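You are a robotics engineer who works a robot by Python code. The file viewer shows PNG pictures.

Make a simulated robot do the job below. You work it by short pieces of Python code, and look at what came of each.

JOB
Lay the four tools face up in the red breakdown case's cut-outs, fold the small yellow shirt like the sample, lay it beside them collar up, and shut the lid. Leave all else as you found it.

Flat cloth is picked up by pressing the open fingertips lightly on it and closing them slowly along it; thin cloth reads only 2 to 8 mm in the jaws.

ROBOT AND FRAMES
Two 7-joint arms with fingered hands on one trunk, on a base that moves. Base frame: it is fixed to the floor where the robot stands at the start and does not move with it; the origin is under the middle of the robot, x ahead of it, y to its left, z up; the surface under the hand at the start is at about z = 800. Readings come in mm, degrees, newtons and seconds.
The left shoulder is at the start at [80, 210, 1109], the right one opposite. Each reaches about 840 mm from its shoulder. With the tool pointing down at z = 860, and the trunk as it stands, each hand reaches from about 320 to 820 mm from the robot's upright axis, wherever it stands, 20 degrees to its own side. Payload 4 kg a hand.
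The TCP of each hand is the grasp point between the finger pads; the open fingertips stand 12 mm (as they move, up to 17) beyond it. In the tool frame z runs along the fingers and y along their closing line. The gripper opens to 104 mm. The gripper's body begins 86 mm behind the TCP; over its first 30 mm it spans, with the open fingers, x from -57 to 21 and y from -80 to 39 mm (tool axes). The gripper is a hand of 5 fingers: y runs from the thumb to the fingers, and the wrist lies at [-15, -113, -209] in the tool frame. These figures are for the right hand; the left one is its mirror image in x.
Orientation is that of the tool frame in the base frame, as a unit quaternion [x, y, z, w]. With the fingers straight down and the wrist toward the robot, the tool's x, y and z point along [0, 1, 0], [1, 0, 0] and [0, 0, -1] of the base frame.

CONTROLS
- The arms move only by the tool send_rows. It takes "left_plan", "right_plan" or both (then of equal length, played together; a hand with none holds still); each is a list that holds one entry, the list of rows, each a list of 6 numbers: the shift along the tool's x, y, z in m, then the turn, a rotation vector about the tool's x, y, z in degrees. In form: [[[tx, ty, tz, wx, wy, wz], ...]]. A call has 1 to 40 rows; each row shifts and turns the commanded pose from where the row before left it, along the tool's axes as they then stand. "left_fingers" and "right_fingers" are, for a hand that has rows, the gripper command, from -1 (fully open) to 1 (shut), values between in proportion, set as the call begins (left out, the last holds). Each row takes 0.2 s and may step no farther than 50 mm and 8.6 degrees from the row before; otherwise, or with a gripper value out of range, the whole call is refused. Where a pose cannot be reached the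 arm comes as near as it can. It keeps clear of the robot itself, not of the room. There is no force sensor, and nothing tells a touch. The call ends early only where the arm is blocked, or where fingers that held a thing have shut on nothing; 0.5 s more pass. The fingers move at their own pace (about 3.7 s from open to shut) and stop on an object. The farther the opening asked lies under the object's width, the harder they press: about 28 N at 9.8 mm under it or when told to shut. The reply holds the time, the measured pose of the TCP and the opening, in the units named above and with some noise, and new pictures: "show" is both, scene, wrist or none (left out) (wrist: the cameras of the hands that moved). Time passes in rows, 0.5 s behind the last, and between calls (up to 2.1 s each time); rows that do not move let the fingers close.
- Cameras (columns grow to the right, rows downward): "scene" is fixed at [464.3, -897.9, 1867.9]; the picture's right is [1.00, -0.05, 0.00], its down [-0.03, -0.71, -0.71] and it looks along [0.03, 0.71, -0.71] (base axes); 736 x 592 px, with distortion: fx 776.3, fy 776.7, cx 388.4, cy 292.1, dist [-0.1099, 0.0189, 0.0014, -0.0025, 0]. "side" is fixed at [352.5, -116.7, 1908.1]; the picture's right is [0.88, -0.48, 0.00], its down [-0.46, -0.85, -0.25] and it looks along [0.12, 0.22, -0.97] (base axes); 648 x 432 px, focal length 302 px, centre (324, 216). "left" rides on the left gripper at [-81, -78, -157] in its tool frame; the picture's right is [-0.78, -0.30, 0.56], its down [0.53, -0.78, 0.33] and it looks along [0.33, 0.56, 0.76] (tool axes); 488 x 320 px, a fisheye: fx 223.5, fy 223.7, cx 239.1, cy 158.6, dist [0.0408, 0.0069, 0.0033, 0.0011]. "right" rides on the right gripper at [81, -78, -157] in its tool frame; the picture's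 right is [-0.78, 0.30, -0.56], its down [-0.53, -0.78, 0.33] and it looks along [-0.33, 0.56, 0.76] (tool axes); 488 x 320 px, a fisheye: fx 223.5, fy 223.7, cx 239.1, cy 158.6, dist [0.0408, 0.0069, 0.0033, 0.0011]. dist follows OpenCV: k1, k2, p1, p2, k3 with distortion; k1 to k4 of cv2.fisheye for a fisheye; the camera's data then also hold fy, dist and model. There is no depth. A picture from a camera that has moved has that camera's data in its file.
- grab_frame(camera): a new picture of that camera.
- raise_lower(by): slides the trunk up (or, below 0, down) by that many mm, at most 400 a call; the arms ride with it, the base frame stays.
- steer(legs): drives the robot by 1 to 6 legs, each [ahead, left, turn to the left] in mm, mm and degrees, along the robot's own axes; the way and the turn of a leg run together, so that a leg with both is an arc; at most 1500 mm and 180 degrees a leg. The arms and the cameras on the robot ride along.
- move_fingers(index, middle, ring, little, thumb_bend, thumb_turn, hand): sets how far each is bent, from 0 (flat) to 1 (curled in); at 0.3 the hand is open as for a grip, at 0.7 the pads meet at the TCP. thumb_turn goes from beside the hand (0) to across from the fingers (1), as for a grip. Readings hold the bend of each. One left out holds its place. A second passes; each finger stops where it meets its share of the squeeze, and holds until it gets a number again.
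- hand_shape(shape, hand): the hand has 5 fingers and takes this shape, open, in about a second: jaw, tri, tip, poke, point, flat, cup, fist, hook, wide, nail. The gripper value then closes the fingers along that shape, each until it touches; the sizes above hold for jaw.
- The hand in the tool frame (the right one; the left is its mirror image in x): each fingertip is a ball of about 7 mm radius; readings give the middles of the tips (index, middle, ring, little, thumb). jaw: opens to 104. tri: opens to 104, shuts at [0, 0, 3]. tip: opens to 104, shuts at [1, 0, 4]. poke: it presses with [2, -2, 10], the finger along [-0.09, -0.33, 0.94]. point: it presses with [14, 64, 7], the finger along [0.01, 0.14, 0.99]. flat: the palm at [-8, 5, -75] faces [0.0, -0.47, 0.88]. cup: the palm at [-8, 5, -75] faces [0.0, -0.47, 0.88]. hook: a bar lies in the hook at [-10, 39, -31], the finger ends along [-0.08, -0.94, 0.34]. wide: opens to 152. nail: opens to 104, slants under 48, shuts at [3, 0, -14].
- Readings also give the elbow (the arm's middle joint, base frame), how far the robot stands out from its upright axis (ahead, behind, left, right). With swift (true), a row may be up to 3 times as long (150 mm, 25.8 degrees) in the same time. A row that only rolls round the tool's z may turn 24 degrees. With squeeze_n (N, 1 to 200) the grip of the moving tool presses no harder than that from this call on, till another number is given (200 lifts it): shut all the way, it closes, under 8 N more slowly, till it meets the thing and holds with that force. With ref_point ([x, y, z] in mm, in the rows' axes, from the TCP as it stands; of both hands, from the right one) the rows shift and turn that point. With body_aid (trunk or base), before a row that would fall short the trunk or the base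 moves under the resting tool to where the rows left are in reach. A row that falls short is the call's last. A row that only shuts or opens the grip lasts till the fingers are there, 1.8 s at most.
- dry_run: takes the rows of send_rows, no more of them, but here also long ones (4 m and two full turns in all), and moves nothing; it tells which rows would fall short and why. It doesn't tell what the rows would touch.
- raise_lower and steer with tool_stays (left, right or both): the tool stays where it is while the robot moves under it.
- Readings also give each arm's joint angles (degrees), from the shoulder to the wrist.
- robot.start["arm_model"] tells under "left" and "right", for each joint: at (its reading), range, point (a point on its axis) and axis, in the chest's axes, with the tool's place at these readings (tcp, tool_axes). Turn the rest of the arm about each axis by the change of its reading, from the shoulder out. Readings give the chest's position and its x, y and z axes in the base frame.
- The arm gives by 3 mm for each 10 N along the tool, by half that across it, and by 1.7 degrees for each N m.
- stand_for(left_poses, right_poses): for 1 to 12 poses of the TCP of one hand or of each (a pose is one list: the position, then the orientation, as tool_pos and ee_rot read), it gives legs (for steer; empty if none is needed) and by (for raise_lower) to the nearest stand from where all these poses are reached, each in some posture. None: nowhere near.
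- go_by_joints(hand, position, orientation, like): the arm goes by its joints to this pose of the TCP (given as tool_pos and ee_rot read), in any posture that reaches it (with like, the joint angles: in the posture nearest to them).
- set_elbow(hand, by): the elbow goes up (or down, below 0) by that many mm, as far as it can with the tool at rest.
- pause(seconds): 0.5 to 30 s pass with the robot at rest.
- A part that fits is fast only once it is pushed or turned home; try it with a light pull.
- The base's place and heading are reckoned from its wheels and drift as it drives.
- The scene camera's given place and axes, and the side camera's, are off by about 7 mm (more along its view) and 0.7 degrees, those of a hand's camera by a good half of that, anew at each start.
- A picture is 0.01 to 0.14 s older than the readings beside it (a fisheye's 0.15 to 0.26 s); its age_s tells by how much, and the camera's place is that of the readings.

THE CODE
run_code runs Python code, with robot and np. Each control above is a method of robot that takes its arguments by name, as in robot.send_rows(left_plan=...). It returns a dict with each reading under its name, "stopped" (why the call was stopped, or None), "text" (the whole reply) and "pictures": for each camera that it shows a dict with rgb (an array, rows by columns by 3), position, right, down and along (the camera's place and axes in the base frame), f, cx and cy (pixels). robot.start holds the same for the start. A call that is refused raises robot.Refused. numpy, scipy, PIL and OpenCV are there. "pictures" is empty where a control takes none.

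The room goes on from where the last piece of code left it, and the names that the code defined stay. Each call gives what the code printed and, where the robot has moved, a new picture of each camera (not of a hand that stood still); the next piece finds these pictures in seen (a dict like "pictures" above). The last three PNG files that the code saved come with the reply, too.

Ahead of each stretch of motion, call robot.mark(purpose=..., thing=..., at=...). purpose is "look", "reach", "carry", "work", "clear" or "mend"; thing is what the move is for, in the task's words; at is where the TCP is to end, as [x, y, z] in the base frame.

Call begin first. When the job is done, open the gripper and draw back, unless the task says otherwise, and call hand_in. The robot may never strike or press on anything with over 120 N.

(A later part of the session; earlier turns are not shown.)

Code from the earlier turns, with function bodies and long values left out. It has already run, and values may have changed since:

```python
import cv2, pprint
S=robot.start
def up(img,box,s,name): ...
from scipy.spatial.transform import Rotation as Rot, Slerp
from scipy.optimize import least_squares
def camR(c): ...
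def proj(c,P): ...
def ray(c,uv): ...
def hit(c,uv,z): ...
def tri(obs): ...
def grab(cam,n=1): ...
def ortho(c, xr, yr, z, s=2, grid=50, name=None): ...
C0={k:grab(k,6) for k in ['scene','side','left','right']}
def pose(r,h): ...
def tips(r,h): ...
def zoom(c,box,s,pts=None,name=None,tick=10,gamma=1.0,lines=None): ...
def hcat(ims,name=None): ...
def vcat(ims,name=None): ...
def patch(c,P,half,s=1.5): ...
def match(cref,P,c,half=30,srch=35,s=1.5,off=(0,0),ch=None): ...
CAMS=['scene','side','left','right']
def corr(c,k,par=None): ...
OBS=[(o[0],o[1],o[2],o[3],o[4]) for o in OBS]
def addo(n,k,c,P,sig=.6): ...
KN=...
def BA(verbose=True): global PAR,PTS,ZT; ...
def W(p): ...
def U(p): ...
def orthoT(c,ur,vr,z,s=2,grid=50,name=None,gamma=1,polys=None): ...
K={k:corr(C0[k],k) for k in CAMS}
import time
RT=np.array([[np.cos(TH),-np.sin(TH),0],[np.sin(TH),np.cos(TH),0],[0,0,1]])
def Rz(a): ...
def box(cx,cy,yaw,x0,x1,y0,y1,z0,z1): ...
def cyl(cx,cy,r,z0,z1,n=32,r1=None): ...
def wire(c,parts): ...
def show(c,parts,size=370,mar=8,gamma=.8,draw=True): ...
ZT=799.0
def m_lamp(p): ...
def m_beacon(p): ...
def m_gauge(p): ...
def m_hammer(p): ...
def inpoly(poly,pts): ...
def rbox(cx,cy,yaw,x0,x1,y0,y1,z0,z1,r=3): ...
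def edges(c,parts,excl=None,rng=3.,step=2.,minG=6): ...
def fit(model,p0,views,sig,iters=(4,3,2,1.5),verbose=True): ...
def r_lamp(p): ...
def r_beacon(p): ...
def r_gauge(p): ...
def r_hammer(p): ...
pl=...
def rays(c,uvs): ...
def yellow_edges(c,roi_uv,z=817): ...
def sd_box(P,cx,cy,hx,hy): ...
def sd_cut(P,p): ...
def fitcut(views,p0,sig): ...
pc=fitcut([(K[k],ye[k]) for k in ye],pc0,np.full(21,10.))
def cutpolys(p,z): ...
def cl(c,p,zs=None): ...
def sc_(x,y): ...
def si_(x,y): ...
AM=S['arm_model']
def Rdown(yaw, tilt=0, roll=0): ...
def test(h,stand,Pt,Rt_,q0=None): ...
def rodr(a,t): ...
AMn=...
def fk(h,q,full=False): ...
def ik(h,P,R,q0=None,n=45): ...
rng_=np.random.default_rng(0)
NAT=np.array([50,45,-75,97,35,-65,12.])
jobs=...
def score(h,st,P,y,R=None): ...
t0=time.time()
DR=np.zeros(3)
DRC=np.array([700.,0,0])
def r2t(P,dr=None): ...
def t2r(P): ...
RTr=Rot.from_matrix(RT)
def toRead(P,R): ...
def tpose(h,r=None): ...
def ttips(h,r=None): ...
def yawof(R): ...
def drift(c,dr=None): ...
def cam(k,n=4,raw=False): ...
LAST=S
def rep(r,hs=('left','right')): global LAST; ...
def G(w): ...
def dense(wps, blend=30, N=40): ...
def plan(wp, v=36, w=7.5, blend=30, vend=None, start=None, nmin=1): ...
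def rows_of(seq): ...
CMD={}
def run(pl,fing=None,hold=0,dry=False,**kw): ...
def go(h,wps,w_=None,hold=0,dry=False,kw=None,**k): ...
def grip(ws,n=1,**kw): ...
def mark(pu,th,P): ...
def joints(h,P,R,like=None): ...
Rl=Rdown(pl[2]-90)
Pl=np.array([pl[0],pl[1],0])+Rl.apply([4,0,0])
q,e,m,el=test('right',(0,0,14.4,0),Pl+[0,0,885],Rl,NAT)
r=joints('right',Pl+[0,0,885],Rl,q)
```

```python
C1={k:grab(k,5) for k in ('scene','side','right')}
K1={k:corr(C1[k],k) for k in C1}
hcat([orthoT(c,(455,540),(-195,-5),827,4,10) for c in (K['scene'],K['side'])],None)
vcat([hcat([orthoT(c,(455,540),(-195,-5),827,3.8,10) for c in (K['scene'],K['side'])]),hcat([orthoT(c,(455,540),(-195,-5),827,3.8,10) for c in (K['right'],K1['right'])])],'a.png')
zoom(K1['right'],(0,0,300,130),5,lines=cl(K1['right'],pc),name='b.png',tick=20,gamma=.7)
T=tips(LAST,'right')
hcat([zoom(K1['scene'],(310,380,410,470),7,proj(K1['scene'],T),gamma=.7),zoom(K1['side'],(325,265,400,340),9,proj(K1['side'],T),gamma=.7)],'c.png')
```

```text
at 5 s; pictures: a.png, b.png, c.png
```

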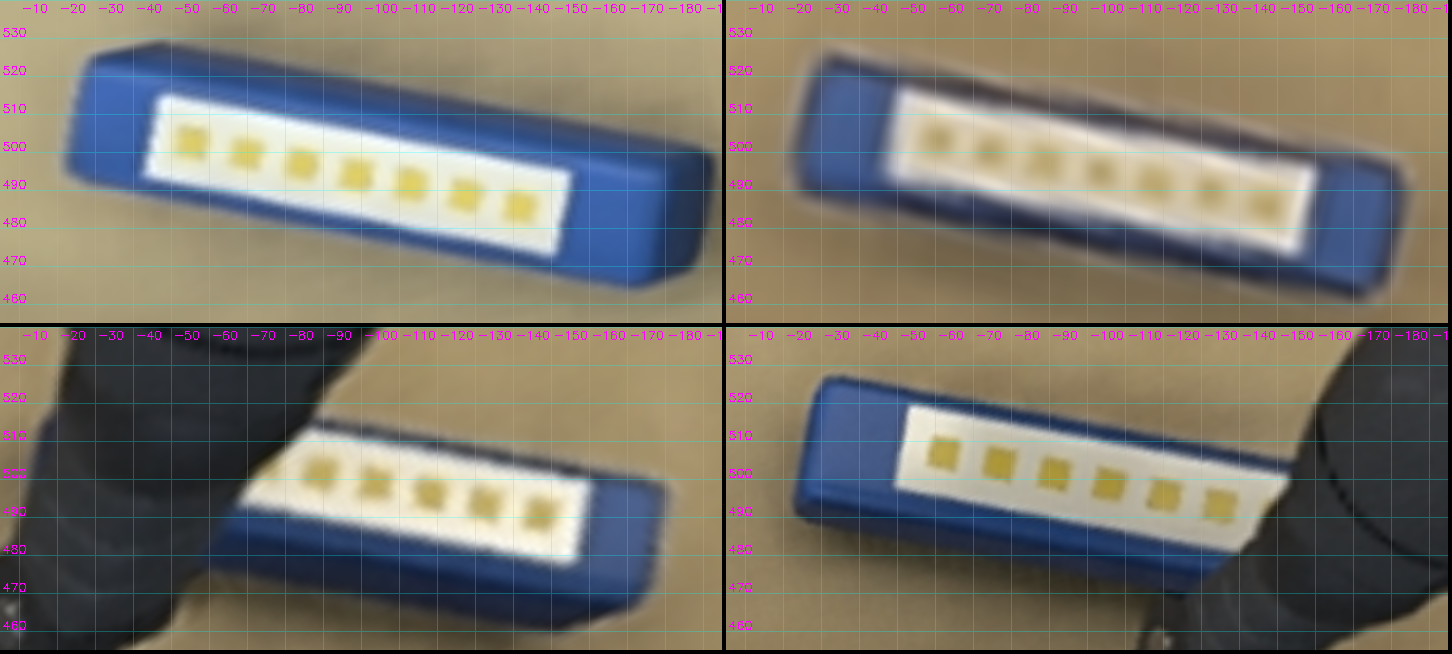

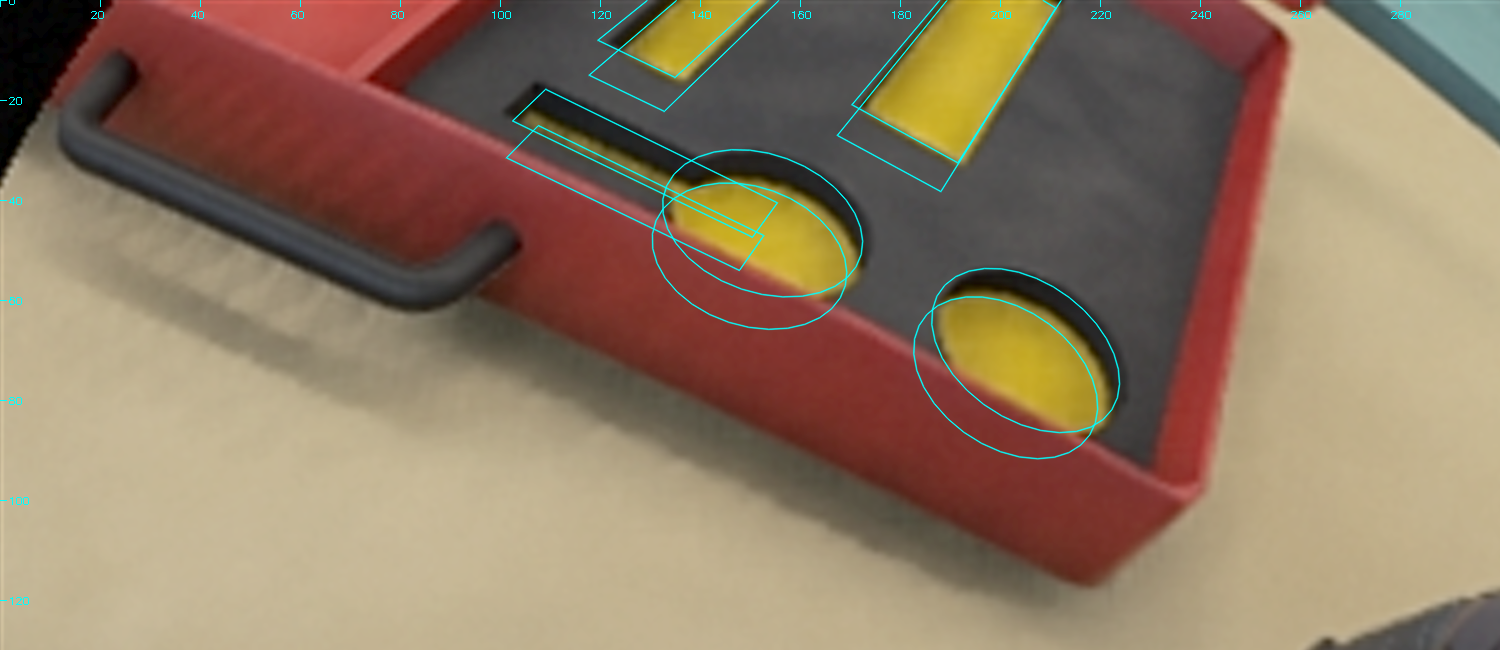

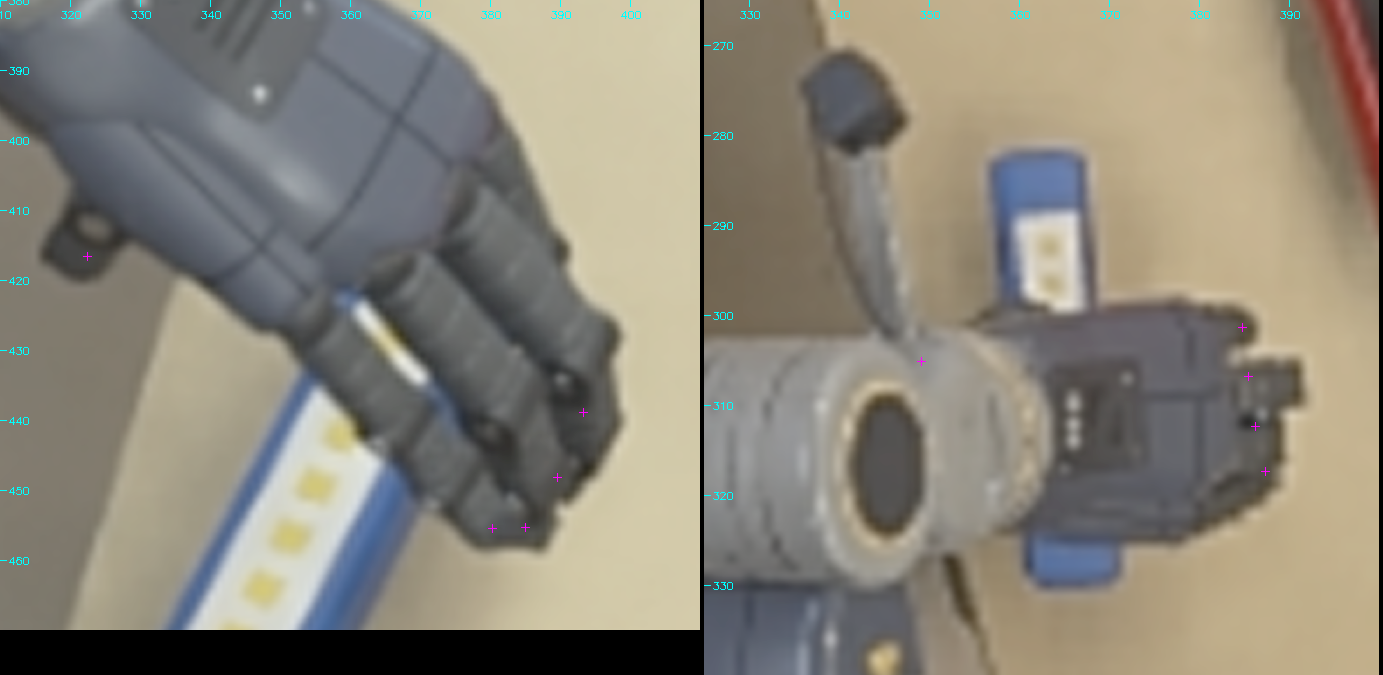

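```python
def addT(n,k,craw,ccor,P,sig=.4): OBS.append((n,k,craw,proj(ccor,W(np.array(P,float))),sig))
o=lambda x,y:(540-y/3.8,-5-x/3.8,827)
for n,k,cr,cc,xy in [('L1','scene',C0['scene'],K['scene'],(190.5,143)),('L4','scene',C0['scene'],K['scene'],(356,174.5)),('L7','scene',C0['scene'],K['scene'],(520,206)),
 ('L1','side',C0['side'],K['side'],(210,140)),('L4','side',C0['side'],K['side'],(375,171)),('L7','side',C0['side'],K['side'],(540,203)),
 ('L4','right',C0['right'],K['right'],(375,156)),('L7','right',C0['right'],K['right'],(539,187)),
 ('L1','right',C1['right'],K1['right'],(218,127)),('L4','right',C1['right'],K1['right'],(383,157))]: addT(n,k,cr,cc,o(*xy))
for n,a,b,c in [('cLamp',(378,1192),(429,1086),(962,165)),('cHam',(326,1013),(335,953),(686,82))]:
    OBS+= [(n,'scene',C0['scene'],np.array(sc_(*a)),.6),(n,'side',C0['side'],np.array(si_(*b)),.7),(n,'right',C1['right'],np.array(c)/5,.7)]
OBS+=[('cStem','scene',C0['scene'],np.array(sc_(265,941)),.6),('cStem','right',C1['right'],np.array((535,84))/5,.7)]
KN.append(('scene',C1['scene'],T[4],(321,415.5),.8))
BA()
K={k:corr(C0[k],k) for k in CAMS}; K1={k:corr(C1[k],k) for k in C1}
print([U(PTS[n]) for n in('L1','L4','L7','cLamp','cHam','cStem')])
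pl=fit(r_lamp,[496,-98,79.,154,32,31,ZT],[(K['scene'],None),(K['side'],None),(K['right'],lambda x:x[1]<262),(K1['right'],lambda x:x[0]>208)],[20,20,10,20,10,10,.1])
hcat([show(c,m_lamp(pl)) for c in (K['scene'],K['side'],K['right'],K1['right'])],'a.png')
```

```text
zt 797.2 +- 2.0 cost 17.6 154
scene [  4.2   0.8 -10.6   0.4  -0.3  -0.1]
side [ 1.3 -1.9  5.4  0.7 -0.1  0.1]
left [ 3.4 -2.9 -3.2 -0.   0.   0.2]
right [ 1.3 -0.9 -5.6  0.1  0.1  0.3]
KIND [972.7 598.5 799.4] [3.  3.2 2.2] [('sc', [0.1, 0.1]), ('si', [0.1, 0.1]), ('le', [-0.2, 0.2])]
L1 [ 473.6 -183.7  832. ] [0.8 0.8 1.5] [('sc', [-0.2, 0.0]), ('si', [0.0, 0.0]), ('ri', [-0.0, -0.1])]
L4 [ 455.2 -223.5  831.6] [0.8 0.9 1.4] [('sc', [0.1, 0.0]), ('si', [0.0, -0.1]), ('ri', [0.2, 0.0]), ('ri', [-0.1, 0.1])]
L7 [ 436.4 -263.1  831.5] [0.9 1.1 1.6] [('sc', [-0.0, 0.0]), ('si', [-0.0, -0.2]), ('ri', [0.0, 0.0])]
SHIRT [834.8  71.4 801.3] [2.  1.4 2. ] [('sc', [0.2, -0.1]), ('si', [-0.2, -0.2]), ('le', [0.2, -0.2]), ('ri', [-0.2, 0.3])]
cHam [725.1 -99.9 824. ] [1.8 1.3 2. ] [('sc', [-0.1, 0.1]), ('si', [0.4, 0.2]), ('ri', [-0.2, -0.1])]
cLamp [ 731.8 -192.4  823.8] [1.8 1.3 1.9] [('sc', [-0.1, 0.0]), ('si', [0.3, -0.3]), ('ri', [0.0, 0.1])]
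cStem [704.9 -58.8 823.3] [1.8 1.4 2.1] [('sc', [-0.1, 0.2]), ('ri', [-0.1, -0.2])]
colN [955.  768.2 799.1] [3.2 4.  2.2] [('sc', [-0.1, -0.1]), ('si', [0.2, 0.0])]
hemN [716.5 323.  798.7] [1.8 1.8 2. ] [('sc', [-0.1, -0.1]), ('si', [0.1, 0.2]), ('le', [-0.1, -0.3]), ('ri', [-0.1, -0.1])]
slF [1256.4  572.2  799.2] [4.2 3.9 2.2] [('sc', [0.1, -0.1]), ('si', [-0.2, 0.1])]
slN [715.  713.2 799.2] [2.4 3.6 2.2] [('sc', [-0.0, 0.0]), ('si', [0.1, -0.1])]
st1F [1119.8  444.2  799.3] [3.4 2.9 2.2] [('sc', [0.1, 0.0]), ('si', [-0.1, 0.1]), ('le', [-0.0, 0.1])]
st2F [1099.5  354.3  799.6] [3.2 2.6 2.2] [('sc', [0.2, 0.1]), ('si', [-0.1, 0.1]), ('le', [0.0, 0.3])]
st2N [746.7 442.7 799.1] [2.1 2.2 2.1] [('sc', [-0.2, 0.1]), ('si', [0.1, -0.2]), ('le', [-0.1, -0.1])]
tcNR [ 351.9 -418.5  797.1] [1.3 1.7 2.1] [('sc', [0.0, -0.1]), ('si', [0.1, 0.2])]
[[0.1, -0.4], [-1.5, 0.2], [0.8, -0.9], [-0.8, -0.1], [-0.4, 0.4], [0.2, 0.8], [0.0, 0.3], [0.5, 1.6], [0.9, -3.8], [1.0, 0.4], [0.7, -0.9], [-0.0, 0.1], [-0.0, -0.0], [0.9, 0.1]]
[array([504.4, -60.2, 832. ]), array([ 496.4, -103.3,  831.6]), array([ 488.1, -146.3,  831.5]), array([756.6,  -4.4, 823.8]), array([727.2,  83.5, 824. ]), array([697.4, 118.4, 823.3])]
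[496.7, -102.4, 79.2, 156.2, 32.2, 24.8, 797.2] [94, 39, 42, 83] med 0.34
at 5 s; pictures: a.png
```

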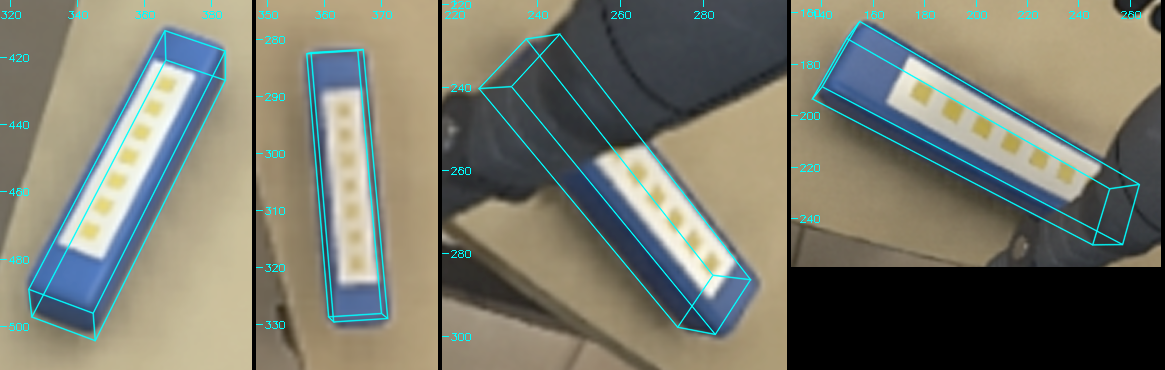

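```python
ZT=798.5
Rl=Rdown(-10.7); Pl=np.array([496.4,-103,0])+Rl.apply([4,0,0])
mark('reach','work lamp (tool)',Pl+[0,0,828])
r=go('right',[(Pl+[0,0,860],Rl),(Pl+[0,0,828],Rl)],w_=52,v=12,blend=10); print(r['right_fingertips'])
r=grip({'right':0},1,squeeze_n=18)
print(ttips('right'))
```

```text
t 7.1 stopped None base [-0.8, 3.3, 0.0] chest z 1109.3
  right [496.4 -98.6 828.1] yaw -10.7 z [-0.0, -0.0, -1.0] w 51.8 q [55, 77, -100, 118, 37, -87, 91] el [ 339. -390. 1047.]
[[6.2, 33.0, 4.0], [-11.7, 32.2, 3.8], [-27.2, 33.7, 0.7], [-42.8, 34.6, -12.0], [-0.2, -33.8, 2.6]]
t 8.8 stopped None base [-0.8, 3.3, 0.0] chest z 1109.2
  right [496.2 -98.6 828.3] yaw -10.7 z [-0.0, -0.0, -1.0] w 29.0 q [55, 77, -100, 118, 37, -87, 91] el [ 339. -390. 1047.]
  tips [[5.7, 21.7, 3.8], [-10.8, 20.5, 2.9], [-27.8, 21.3, -0.4], [-42.9, 18.3, -12.0], [1.3, -23.7, 3.1]] [0.59, 0.59, 0.6, 0.63, 0.57, 1.0]
[[ 518.6  -97.   824.5]
 [ 514.4 -113.   825.4]
 [ 512.  -129.9  828.7]
 [ 506.3 -144.1  840.4]
 [ 473.2  -92.9  825.2]]
at 9 s; pictures: scene, right, side
```

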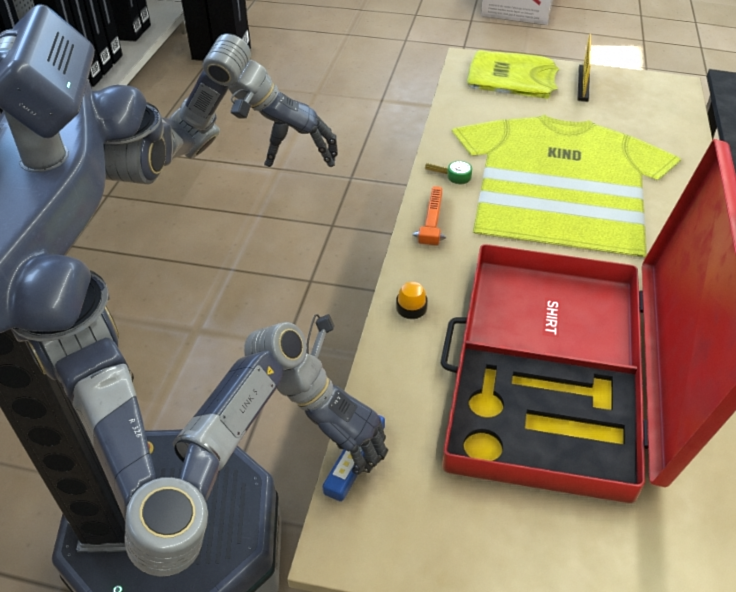

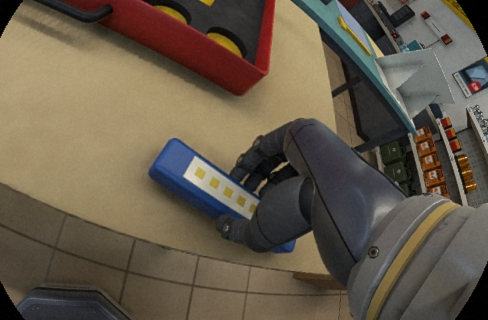

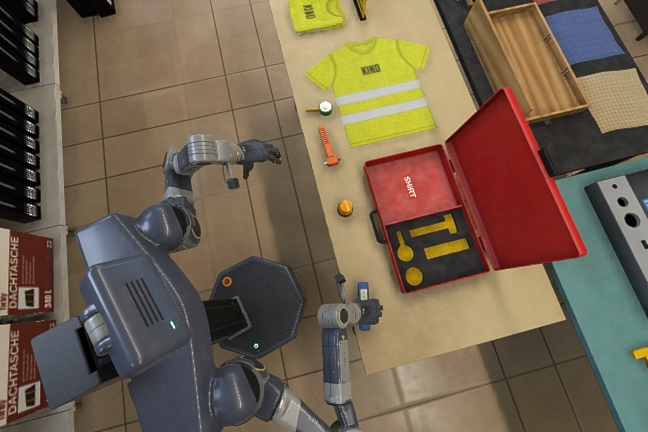

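```python
C2={k:grab(k,5) for k in ('scene','side','right')}
K2={k:corr(C2[k],k) for k in C2}
vcat([hcat([orthoT(c,(450,545),(-195,-5),831.6,3.8,10) for c in (K2['scene'],K2['side'])]),hcat([orthoT(c,(450,545),(-195,-5),831.6,3.8,10,gamma=.7) for c in (K2['right'],K1['right'])])],'a.png')
zoom(K2['right'],(130,110,330,270),6,proj(K2['right'],tips(LAST,'right')),name='b.png',gamma=.6,tick=20)
```

```text
at 9 s; pictures: a.png, b.png
```

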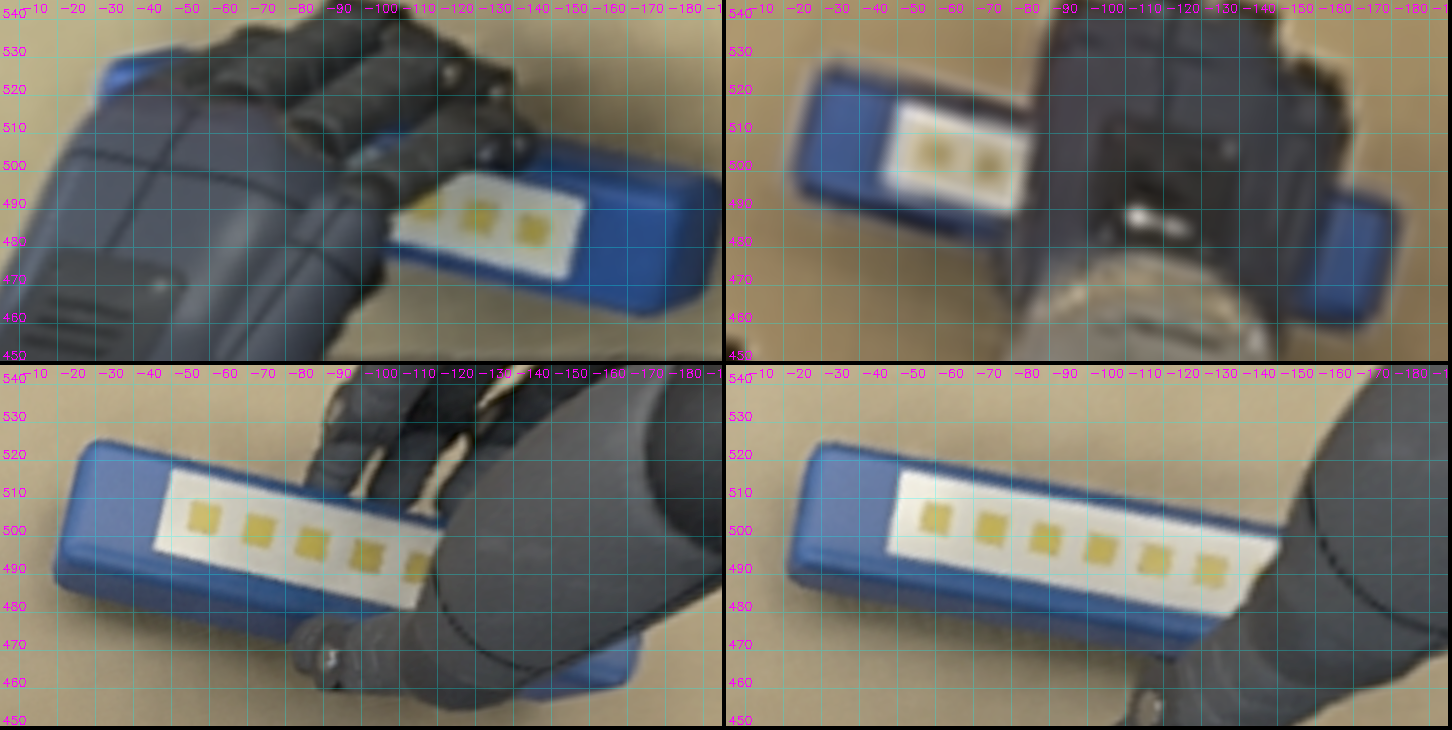

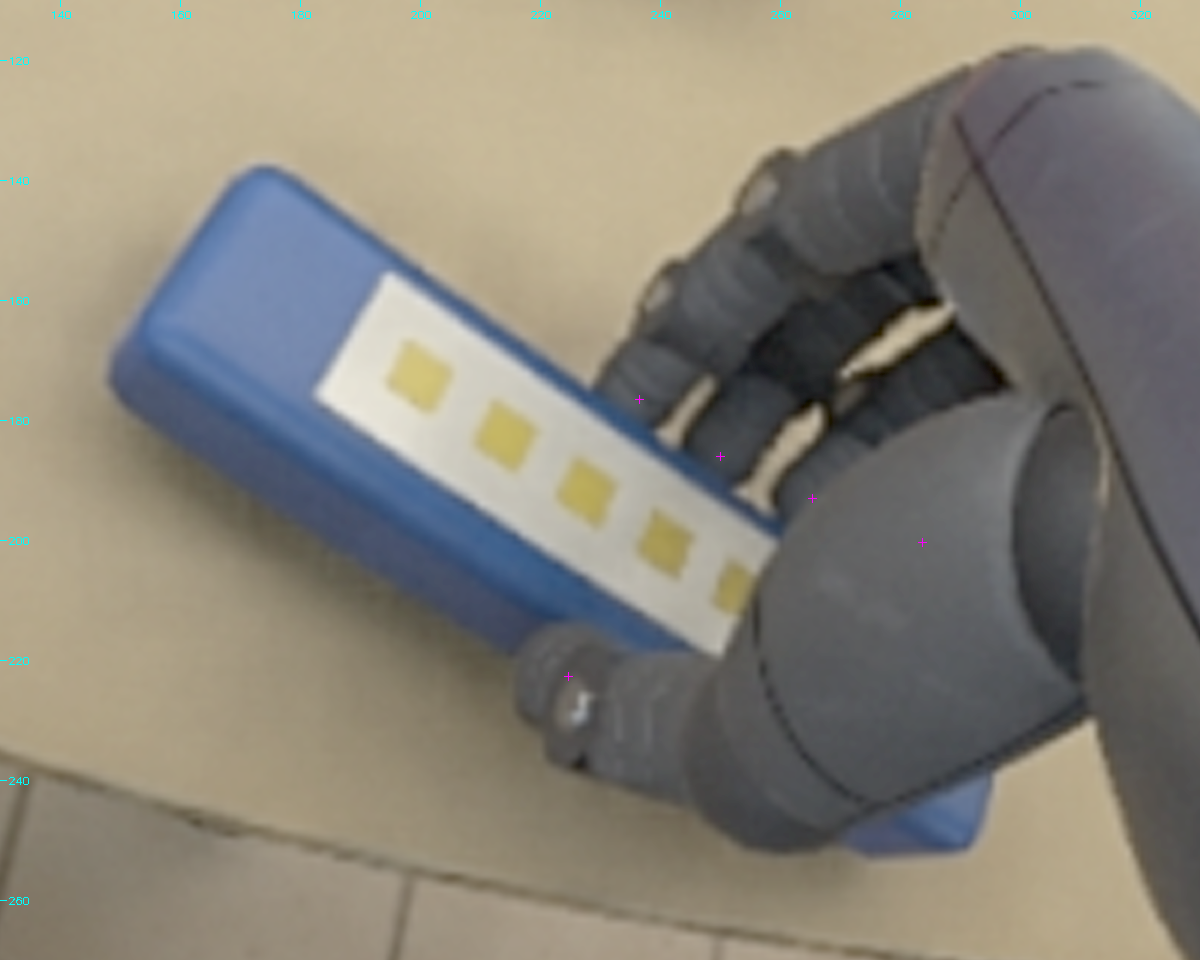

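```python
R_grip=LAST
mark('carry','work lamp (tool)',tpose('right')[0]+[0,0,110])
r=rep(robot.raise_lower(by=110)); print(r['right_fingertips'])
c=cam('right',4)
hcat([zoom(K2['right'],(130,110,330,270),3.6,gamma=.6,tick=20),zoom(c,(130,110,330,270),3.6,gamma=.6,tick=20)],'a.png')
```

```text
t 10.7 stopped None base [-0.8, 3.3, 0.0] chest z 1219.2
  left [ 274.   396.9 1109.4] yaw 14.0 z [-0.01, -0.0, -1.0] w 103.8 q [-103, -66, 138, 127, 73, -111, 27] el [   6.  492. 1085.]
  right [497.3 -98.7 937.7] yaw -10.8 z [-0.0, -0.0, -1.0] w 27.5 q [55, 78, -100, 118, 37, -87, 91] el [ 339. -390. 1158.]
[[6.6, 21.1, 4.5], [-10.8, 20.5, 2.9], [-28.0, 13.1, -1.2], [-42.9, 18.3, -12.0], [-1.0, -22.6, 2.5]]
at 11 s; pictures: scene, right, left, side, a.png
```

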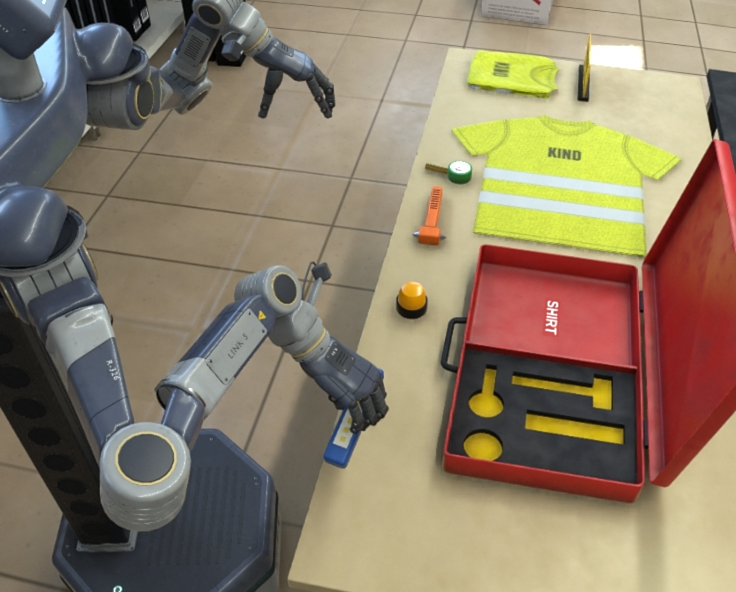

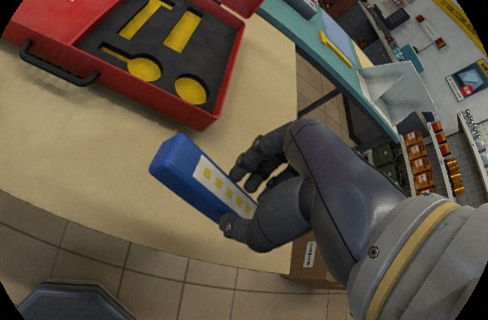

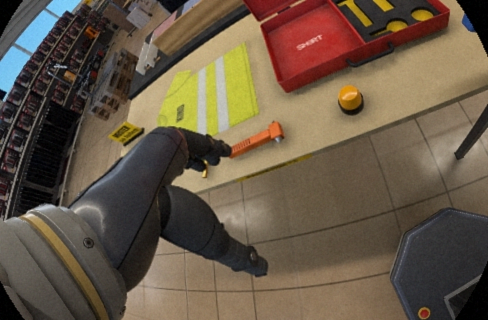

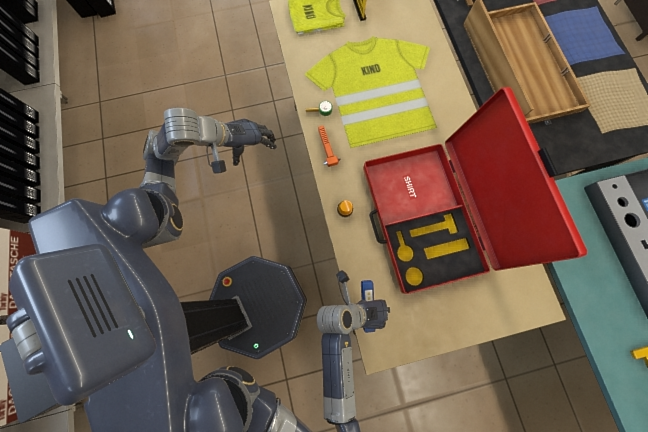

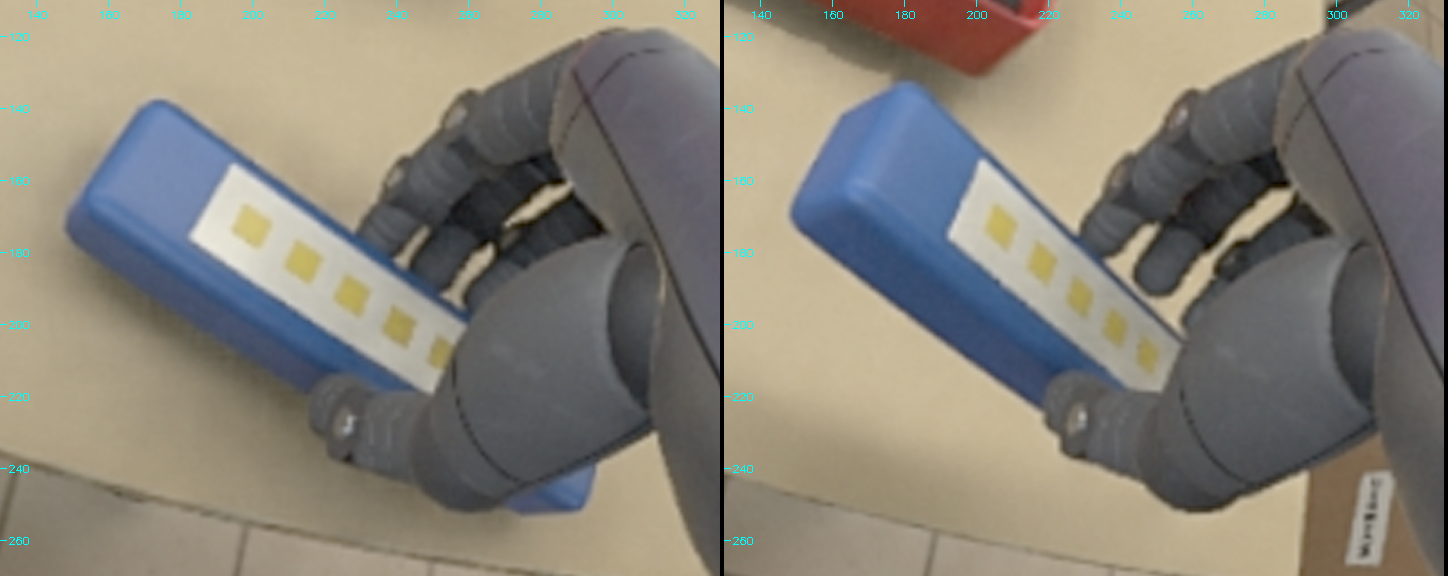

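```python
K3={'right':c,'scene':cam('scene',4),'side':cam('side',4)}
def blobc(c,uv,r=4.5):
    im=c['rgb'].astype(float); u,v=uv
    for it in range(4):
        Y,X=np.mgrid[int(v-r-1):int(v+r+2),int(u-r-1):int(u+r+2)]; p=im[Y,X]; w=(p[...,0]+p[...,1])/2-p[...,2]
        m=np.hypot(X-u,Y-v)<r; w=np.clip(w-(w[m].min()+w[m].max())/2,0,None)*m; u,v=(w*X).sum()/w.sum(),(w*Y).sum()/w.sum()
    return np.array([u,v])
z2=lambda x,y:(130+(x-724)/3.6,110+y/3.6)
led=[blobc(c,z2(*p),6) for p in [(1001,227),(1041,263),(1079,297),(1115,328),(1148,356)]]
cor=[np.array(z2(981,159)),np.array(z2(947,234))]
ML=np.array([[0,43.8-14.6*i,0] for i in range(5)]+[[11,55,0],[-11,55,0]],float)
def pnp(M,uv,c,x0):
    f=lambda x:(proj(c,W(Rot.from_rotvec(x[3:],degrees=True).apply(M)+x[:3]))-uv).ravel()
    s=least_squares(f,x0); return s.x,np.abs(s.fun).max()
x,e=pnp(ML,np.array(led+cor),c,np.array([496,-103,941,0,0,-13.])); print(x,e,Rot.from_rotvec(x[3:],degrees=True).as_euler('ZXY',degrees=True))
Bx=Rot.from_rotvec(x[3:],degrees=True).apply(box(0,0,0,-16,16,-78,78,-32,-1))+x[:3]
print(Bx)
hcat([show(K3[k],[Bx],480) for k in K3],'a.png')
```

```text
[ 498.3 -104.7  932.3   15.6    5.5  -11.1] 0.2641496279883029 [-12.1  14.9   7.1]
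[[ 464.7 -166.7  883.5]
 [ 495.9 -172.4  879.7]
 [ 527.6  -25.   919.8]
 [ 496.4  -19.4  923.6]
 [ 466.8 -175.3  913.2]
 [ 498.  -181.   909.4]
 [ 529.7  -33.6  949.5]
 [ 498.5  -27.9  953.3]]
at 11 s; pictures: a.png
```

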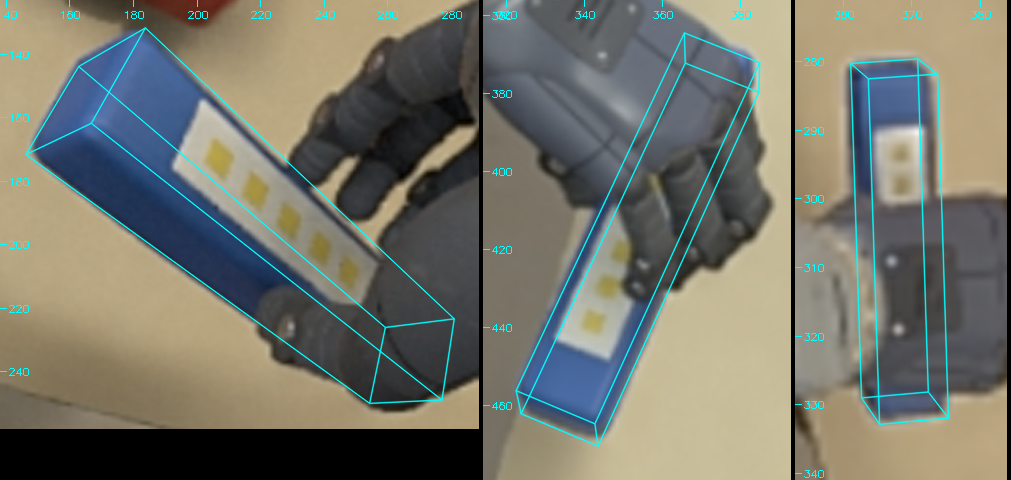

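```python
def place_pose(h,objP,objR,tgtP,tgtR):
    p,R=tpose(h); dR=tgtR*objR.inv(); return np.array(tgtP)+dR.apply(p-objP),dR*R
Ph,Rh=place_pose('right',x[:3],Rot.from_rotvec(x[3:],degrees=True),[499,-103,832.5],Rz(-12))
print(Ph,Rh.apply([0,0,1]))
mark('mend','work lamp (tool)',Ph)
r=go('right',[(Ph+[0,0,30],Rh),(Ph,Rh)],v=22,w=4,blend=10,vend=.15)
r=rep(robot.hand_shape(shape='tri',hand='right'),['right']); print(r['right_fingertips'],r['right_bend'])
```

```text
[497.8 -95.8 835.9] [ 0.1 -0.3 -1. ]
t 12.8 stopped None base [-0.8, 3.3, 0.0] chest z 1219.5
  right [497.3 -95.2 836.3] yaw -10.2 z [0.06, -0.27, -0.96] w 26.8 q [40, 69, -117, 103, 21, -94, 100] el [ 378. -320. 1119.]
t 13.7 stopped None base [-0.8, 3.3, 0.0] chest z 1219.5
  right [497.7 -95.2 836.6] yaw -10.1 z [0.06, -0.27, -0.96] w 97.5 q [40, 69, -117, 103, 21, -93, 100] el [ 377. -320. 1119.]
[[7.4, 55.6, 4.1], [-9.3, 57.2, 5.3], [-24.7, -7.2, -53.2], [-35.6, -7.6, -56.8], [0.9, -57.8, 1.3]] [0.33, 0.31, 0.94, 0.93, 0.33, 1.0]
at 14 s; pictures: scene, right, side
```

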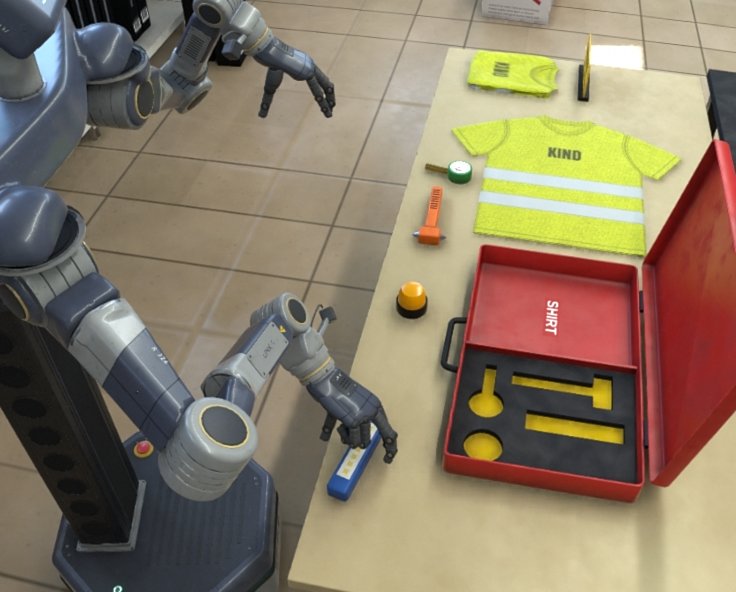

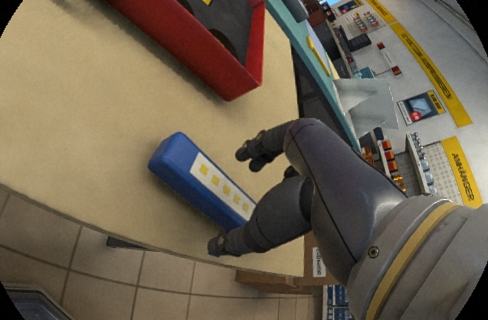

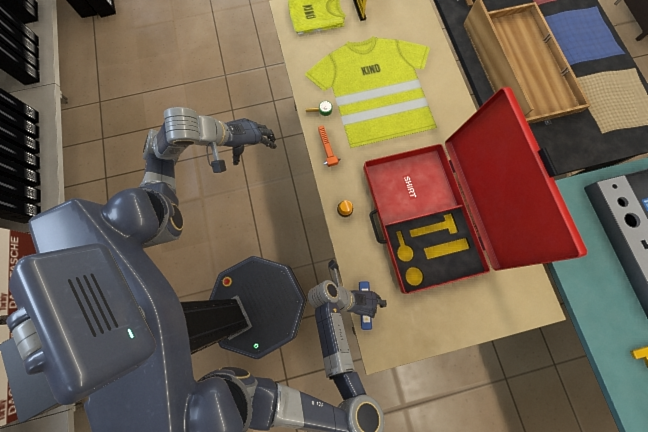

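```python
c=cam('right',4)
def lamp_pose(c,x0,n=5,fixflat=False):
    x=np.array(x0,float)
    for it in range(2):
        uv=proj(c,W(Rot.from_rotvec(x[3:],degrees=True).apply(ML[:n])+x[:3]))
        led=np.array([blobc(c,p,6) for p in uv]); xs=x.copy()
        def f(x): return np.r_[(proj(c,W(Rot.from_rotvec(x[3:],degrees=True).apply(ML[:n])+x[:3]))-led).ravel()/.2,(x-np.array(x0))/(np.array([99,99,.01,.01,.01,99]) if fixflat else np.array([9,9,3,9,.5,9]))]
        s=least_squares(f,x); x=s.x
    print('lamp',x,'res',(np.abs(s.fun[:2*n]).max()*.2).round(2)); return x,led
x,led=lamp_pose(c,[499,-103,831.6,0,0,-12],fixflat=True)
Bx=Rot.from_rotvec(x[3:],degrees=True).apply(box(0,0,0,-16,16,-78,78,-32,-1))+x[:3]
hcat([show(k,[Bx],480) for k in (c,cam('scene'),cam('side'))],'a.png')
```

```text
lamp [ 500.8 -100.   831.6   -0.     0.   -12.6] res 0.1
at 14 s; pictures: a.png
```

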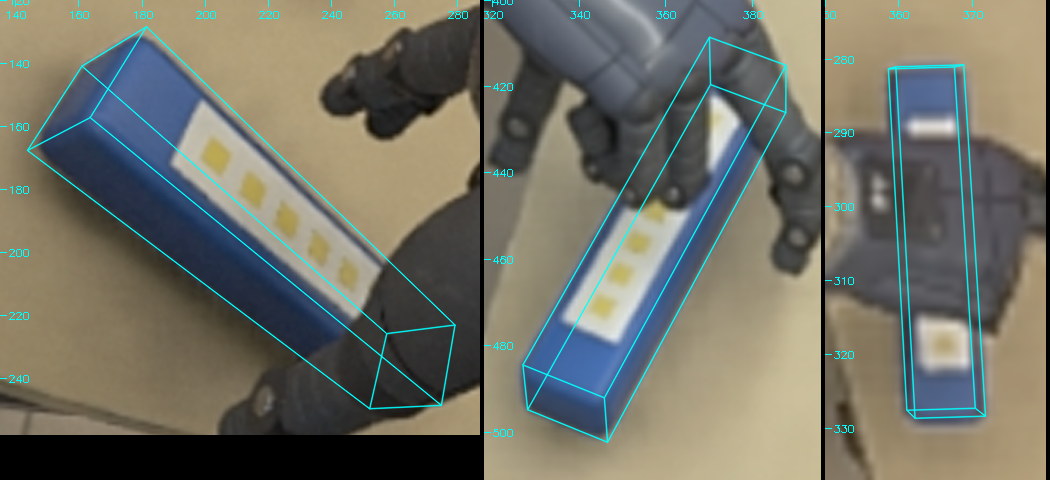

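```python
Rl=Rdown(-12.6); Pl=np.array([500.8,-100,0])+Rl.apply([0.5,0.5,0])
mark('mend','work lamp (tool)',Pl+[0,0,820.5])
r=go('right',[(Pl+[0,0,820.5],Rl)],w_=54,v=12,w=3.2); print(r['right_fingertips'])
r=grip({'right':0},1,squeeze_n=22)
print(ttips('right'))
mark('carry','work lamp (tool)',Pl+[0,0,915])
r=go('right',[(Pl+[0,0,915],Rl)],v=28); print(r['right_fingertips'])
c=cam('right',4); x,led=lamp_pose(c,[500.8,-100,831.6+94.5,0,0,-12.6])
Bx=Rot.from_rotvec(x[3:],degrees=True).apply(box(0,0,0,-16,16,-78,78,-32,-1))+x[:3]
hcat([show(k,[Bx],480) for k in (c,cam('scene'),cam('side'))],'a.png')
```

```text
t 15.7 stopped None base [-0.8, 3.3, 0.0] chest z 1219.6
  right [501.4 -99.8 820.5] yaw -12.8 z [0.0, -0.01, -1.0] w 53.0 q [53, 68, -118, 105, 21, -76, 101] el [ 338. -374. 1115.]
[[8.8, 33.4, 4.2], [-9.8, 34.3, 3.7], [-25.0, -6.9, -54.5], [-36.9, -7.6, -61.0], [-0.4, -33.9, 3.2]]
t 17.4 stopped None base [-0.8, 3.3, 0.0] chest z 1219.6
  right [501.4 -99.9 820. ] yaw -12.8 z [0.0, -0.01, -1.0] w 29.5 q [53, 68, -118, 105, 21, -76, 101] el [ 338. -374. 1115.]
  tips [[8.9, 21.3, 4.0], [-8.5, 21.7, 3.2], [-25.9, -6.9, -60.1], [-35.8, -8.2, -65.6], [-0.8, -24.4, 2.8]] [0.59, 0.6, 0.98, 0.99, 0.57, 1.0]
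[[ 524.2  -96.   816.1]
 [ 520.7 -113.1  817. ]
 [ 488.7 -123.2  880.2]
 [ 485.2 -132.6  885.8]
 [ 477.5  -95.3  817.1]]
t 19.0 stopped None base [-0.8, 3.3, 0.0] chest z 1219.6
  right [ 502.  -100.1  915.4] yaw -12.8 z [0.0, 0.0, -1.0] w 29.0 q [54, 78, -105, 115, 35, -84, 96] el [ 344. -387. 1161.]
[[8.9, 21.3, 4.0], [-8.8, 21.5, 4.2], [-25.3, -5.7, -65.2], [-37.3, -6.5, -70.1], [-0.8, -24.4, 2.8]]
lamp [499.6 -97.6 931.3   8.2  -0.   -8.7] res 0.53
at 19 s; pictures: scene, right, side, a.png
```

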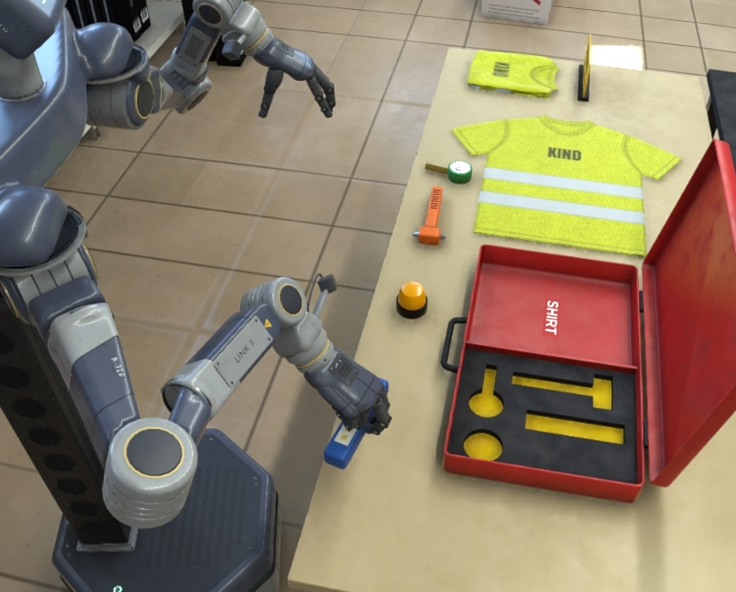

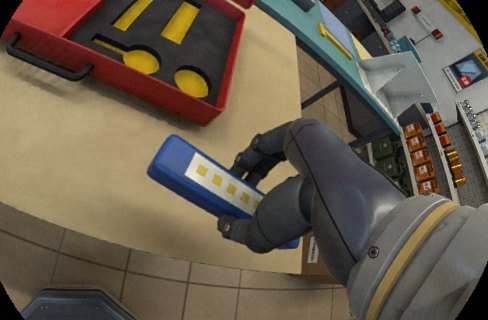

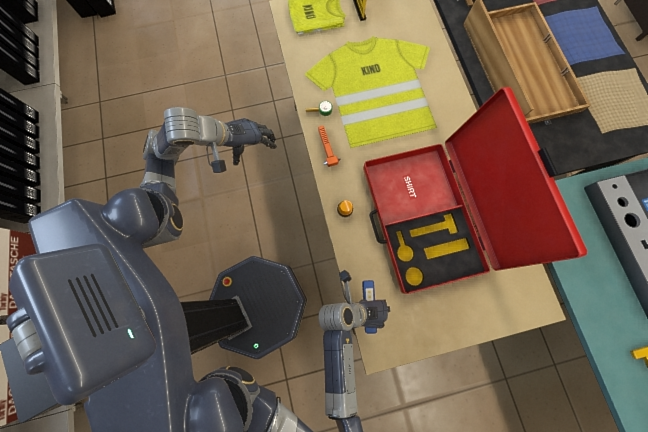

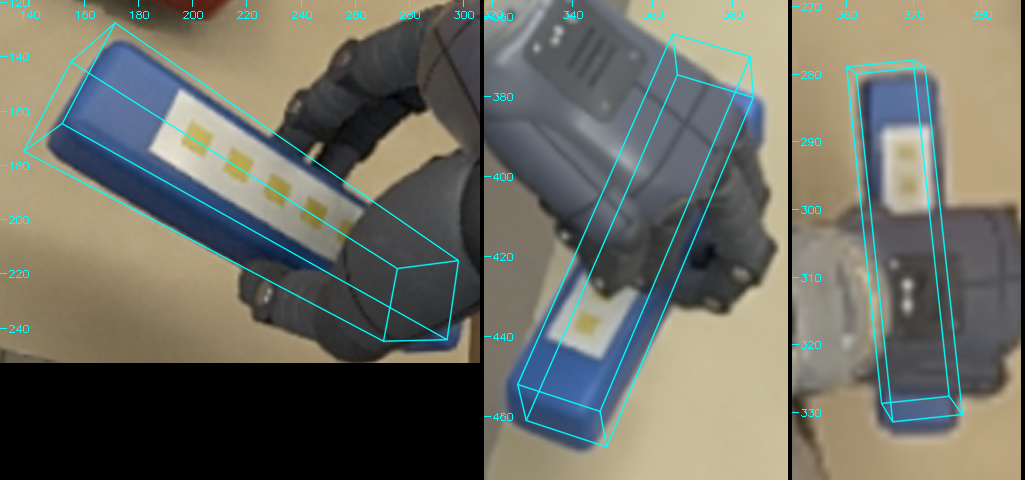

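```python
x,led=lamp_pose(c,[500.8,-100,831.6+95,0,0,-12.6],n=4)
Bx=Rot.from_rotvec(x[3:],degrees=True).apply(box(0,0,0,-16,16,-78,78,-32,-1))+x[:3]
hcat([show(k,[Bx],480) for k in (c,cam('scene'),cam('side'))],'a.png')
p,R=tpose('right'); LampIn=(R.inv().apply(x[:3]-p),R.inv()*Rot.from_rotvec(x[3:],degrees=True)); print(LampIn[0])
CB={'right':grab('right',4),'left':grab('left',4)}
for st in [(230,150,14.4,110),(240,150,14.4,110),(235,170,18,110)]:
    print(st,[int(score(h,st,P,y)) for h,n,P,y in jobs[:7]])
```

```text
lamp [ 501.2 -101.3  926.6    1.1   -0.   -12.9] res 0.1
[ -1.3  -0.5 -11.2]
(230, 150, 14.4, 110) [35, 22, 10, 24, 36, 30, 51]
(240, 150, 14.4, 110) [39, 21, 12, 23, 40, 31, 53]
(235, 170, 18, 110) [37, 17, 10, 18, 42, 29, 45]
at 19 s; pictures: a.png
```

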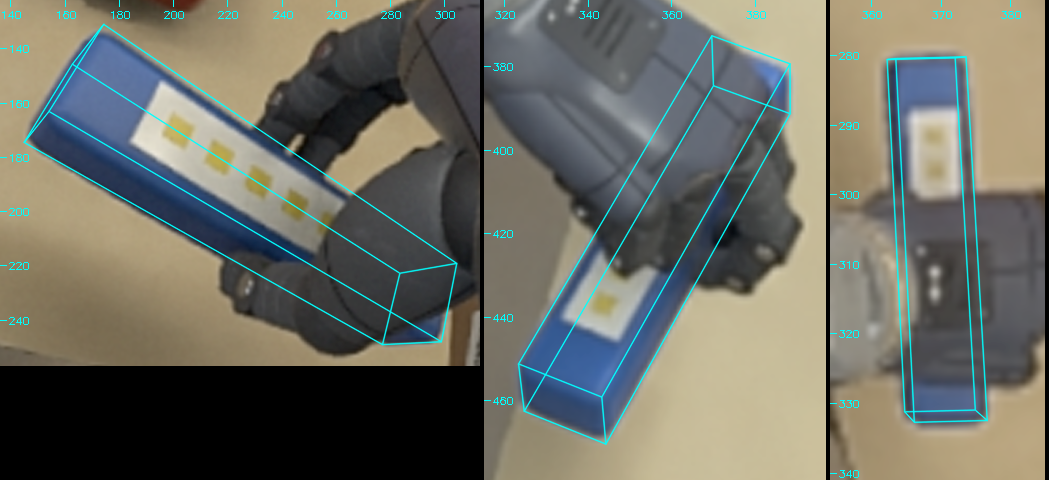

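```python
mark('carry','work lamp (tool)',tpose('right')[0]+[240,150,0])
r=rep(robot.steer(legs=[[270,84,0]])); print(r['right_fingertips'], r['chest axes'])
C4={k:grab(k,5) for k in CAMS}
K4={k:corr(C4[k],k) for k in CAMS}
zoom(K4['right'],(100,0,400,260),4.5,lines=cl(K4['right'],pc),name='a.png',tick=20,gamma=.7)
```

```text
t 21.7 stopped None base [268.2, 81.6, 0.2] chest z 1219.6
  left [ 510.7  546.1 1109.9] yaw 14.2 z [-0.01, -0.0, -1.0] w 103.8 q [-103, -66, 138, 127, 73, -111, 27] el [ 242.  639. 1086.]
  right [740.6  49.8 915.4] yaw -12.5 z [0.0, 0.0, -1.0] w 29.0 q [54, 78, -105, 115, 35, -84, 96] el [ 583. -237. 1161.]
[[8.9, 21.3, 4.0], [-8.8, 21.5, 4.2], [-25.3, -5.7, -65.2], [-37.3, -6.5, -70.1], [-0.8, -24.4, 2.8]] [[1.0, 0.005, -0.0023], [-0.005, 1.0, -0.0003], [0.0023, 0.0003, 1.0]]
at 22 s; pictures: scene, right, left, side, a.png
```

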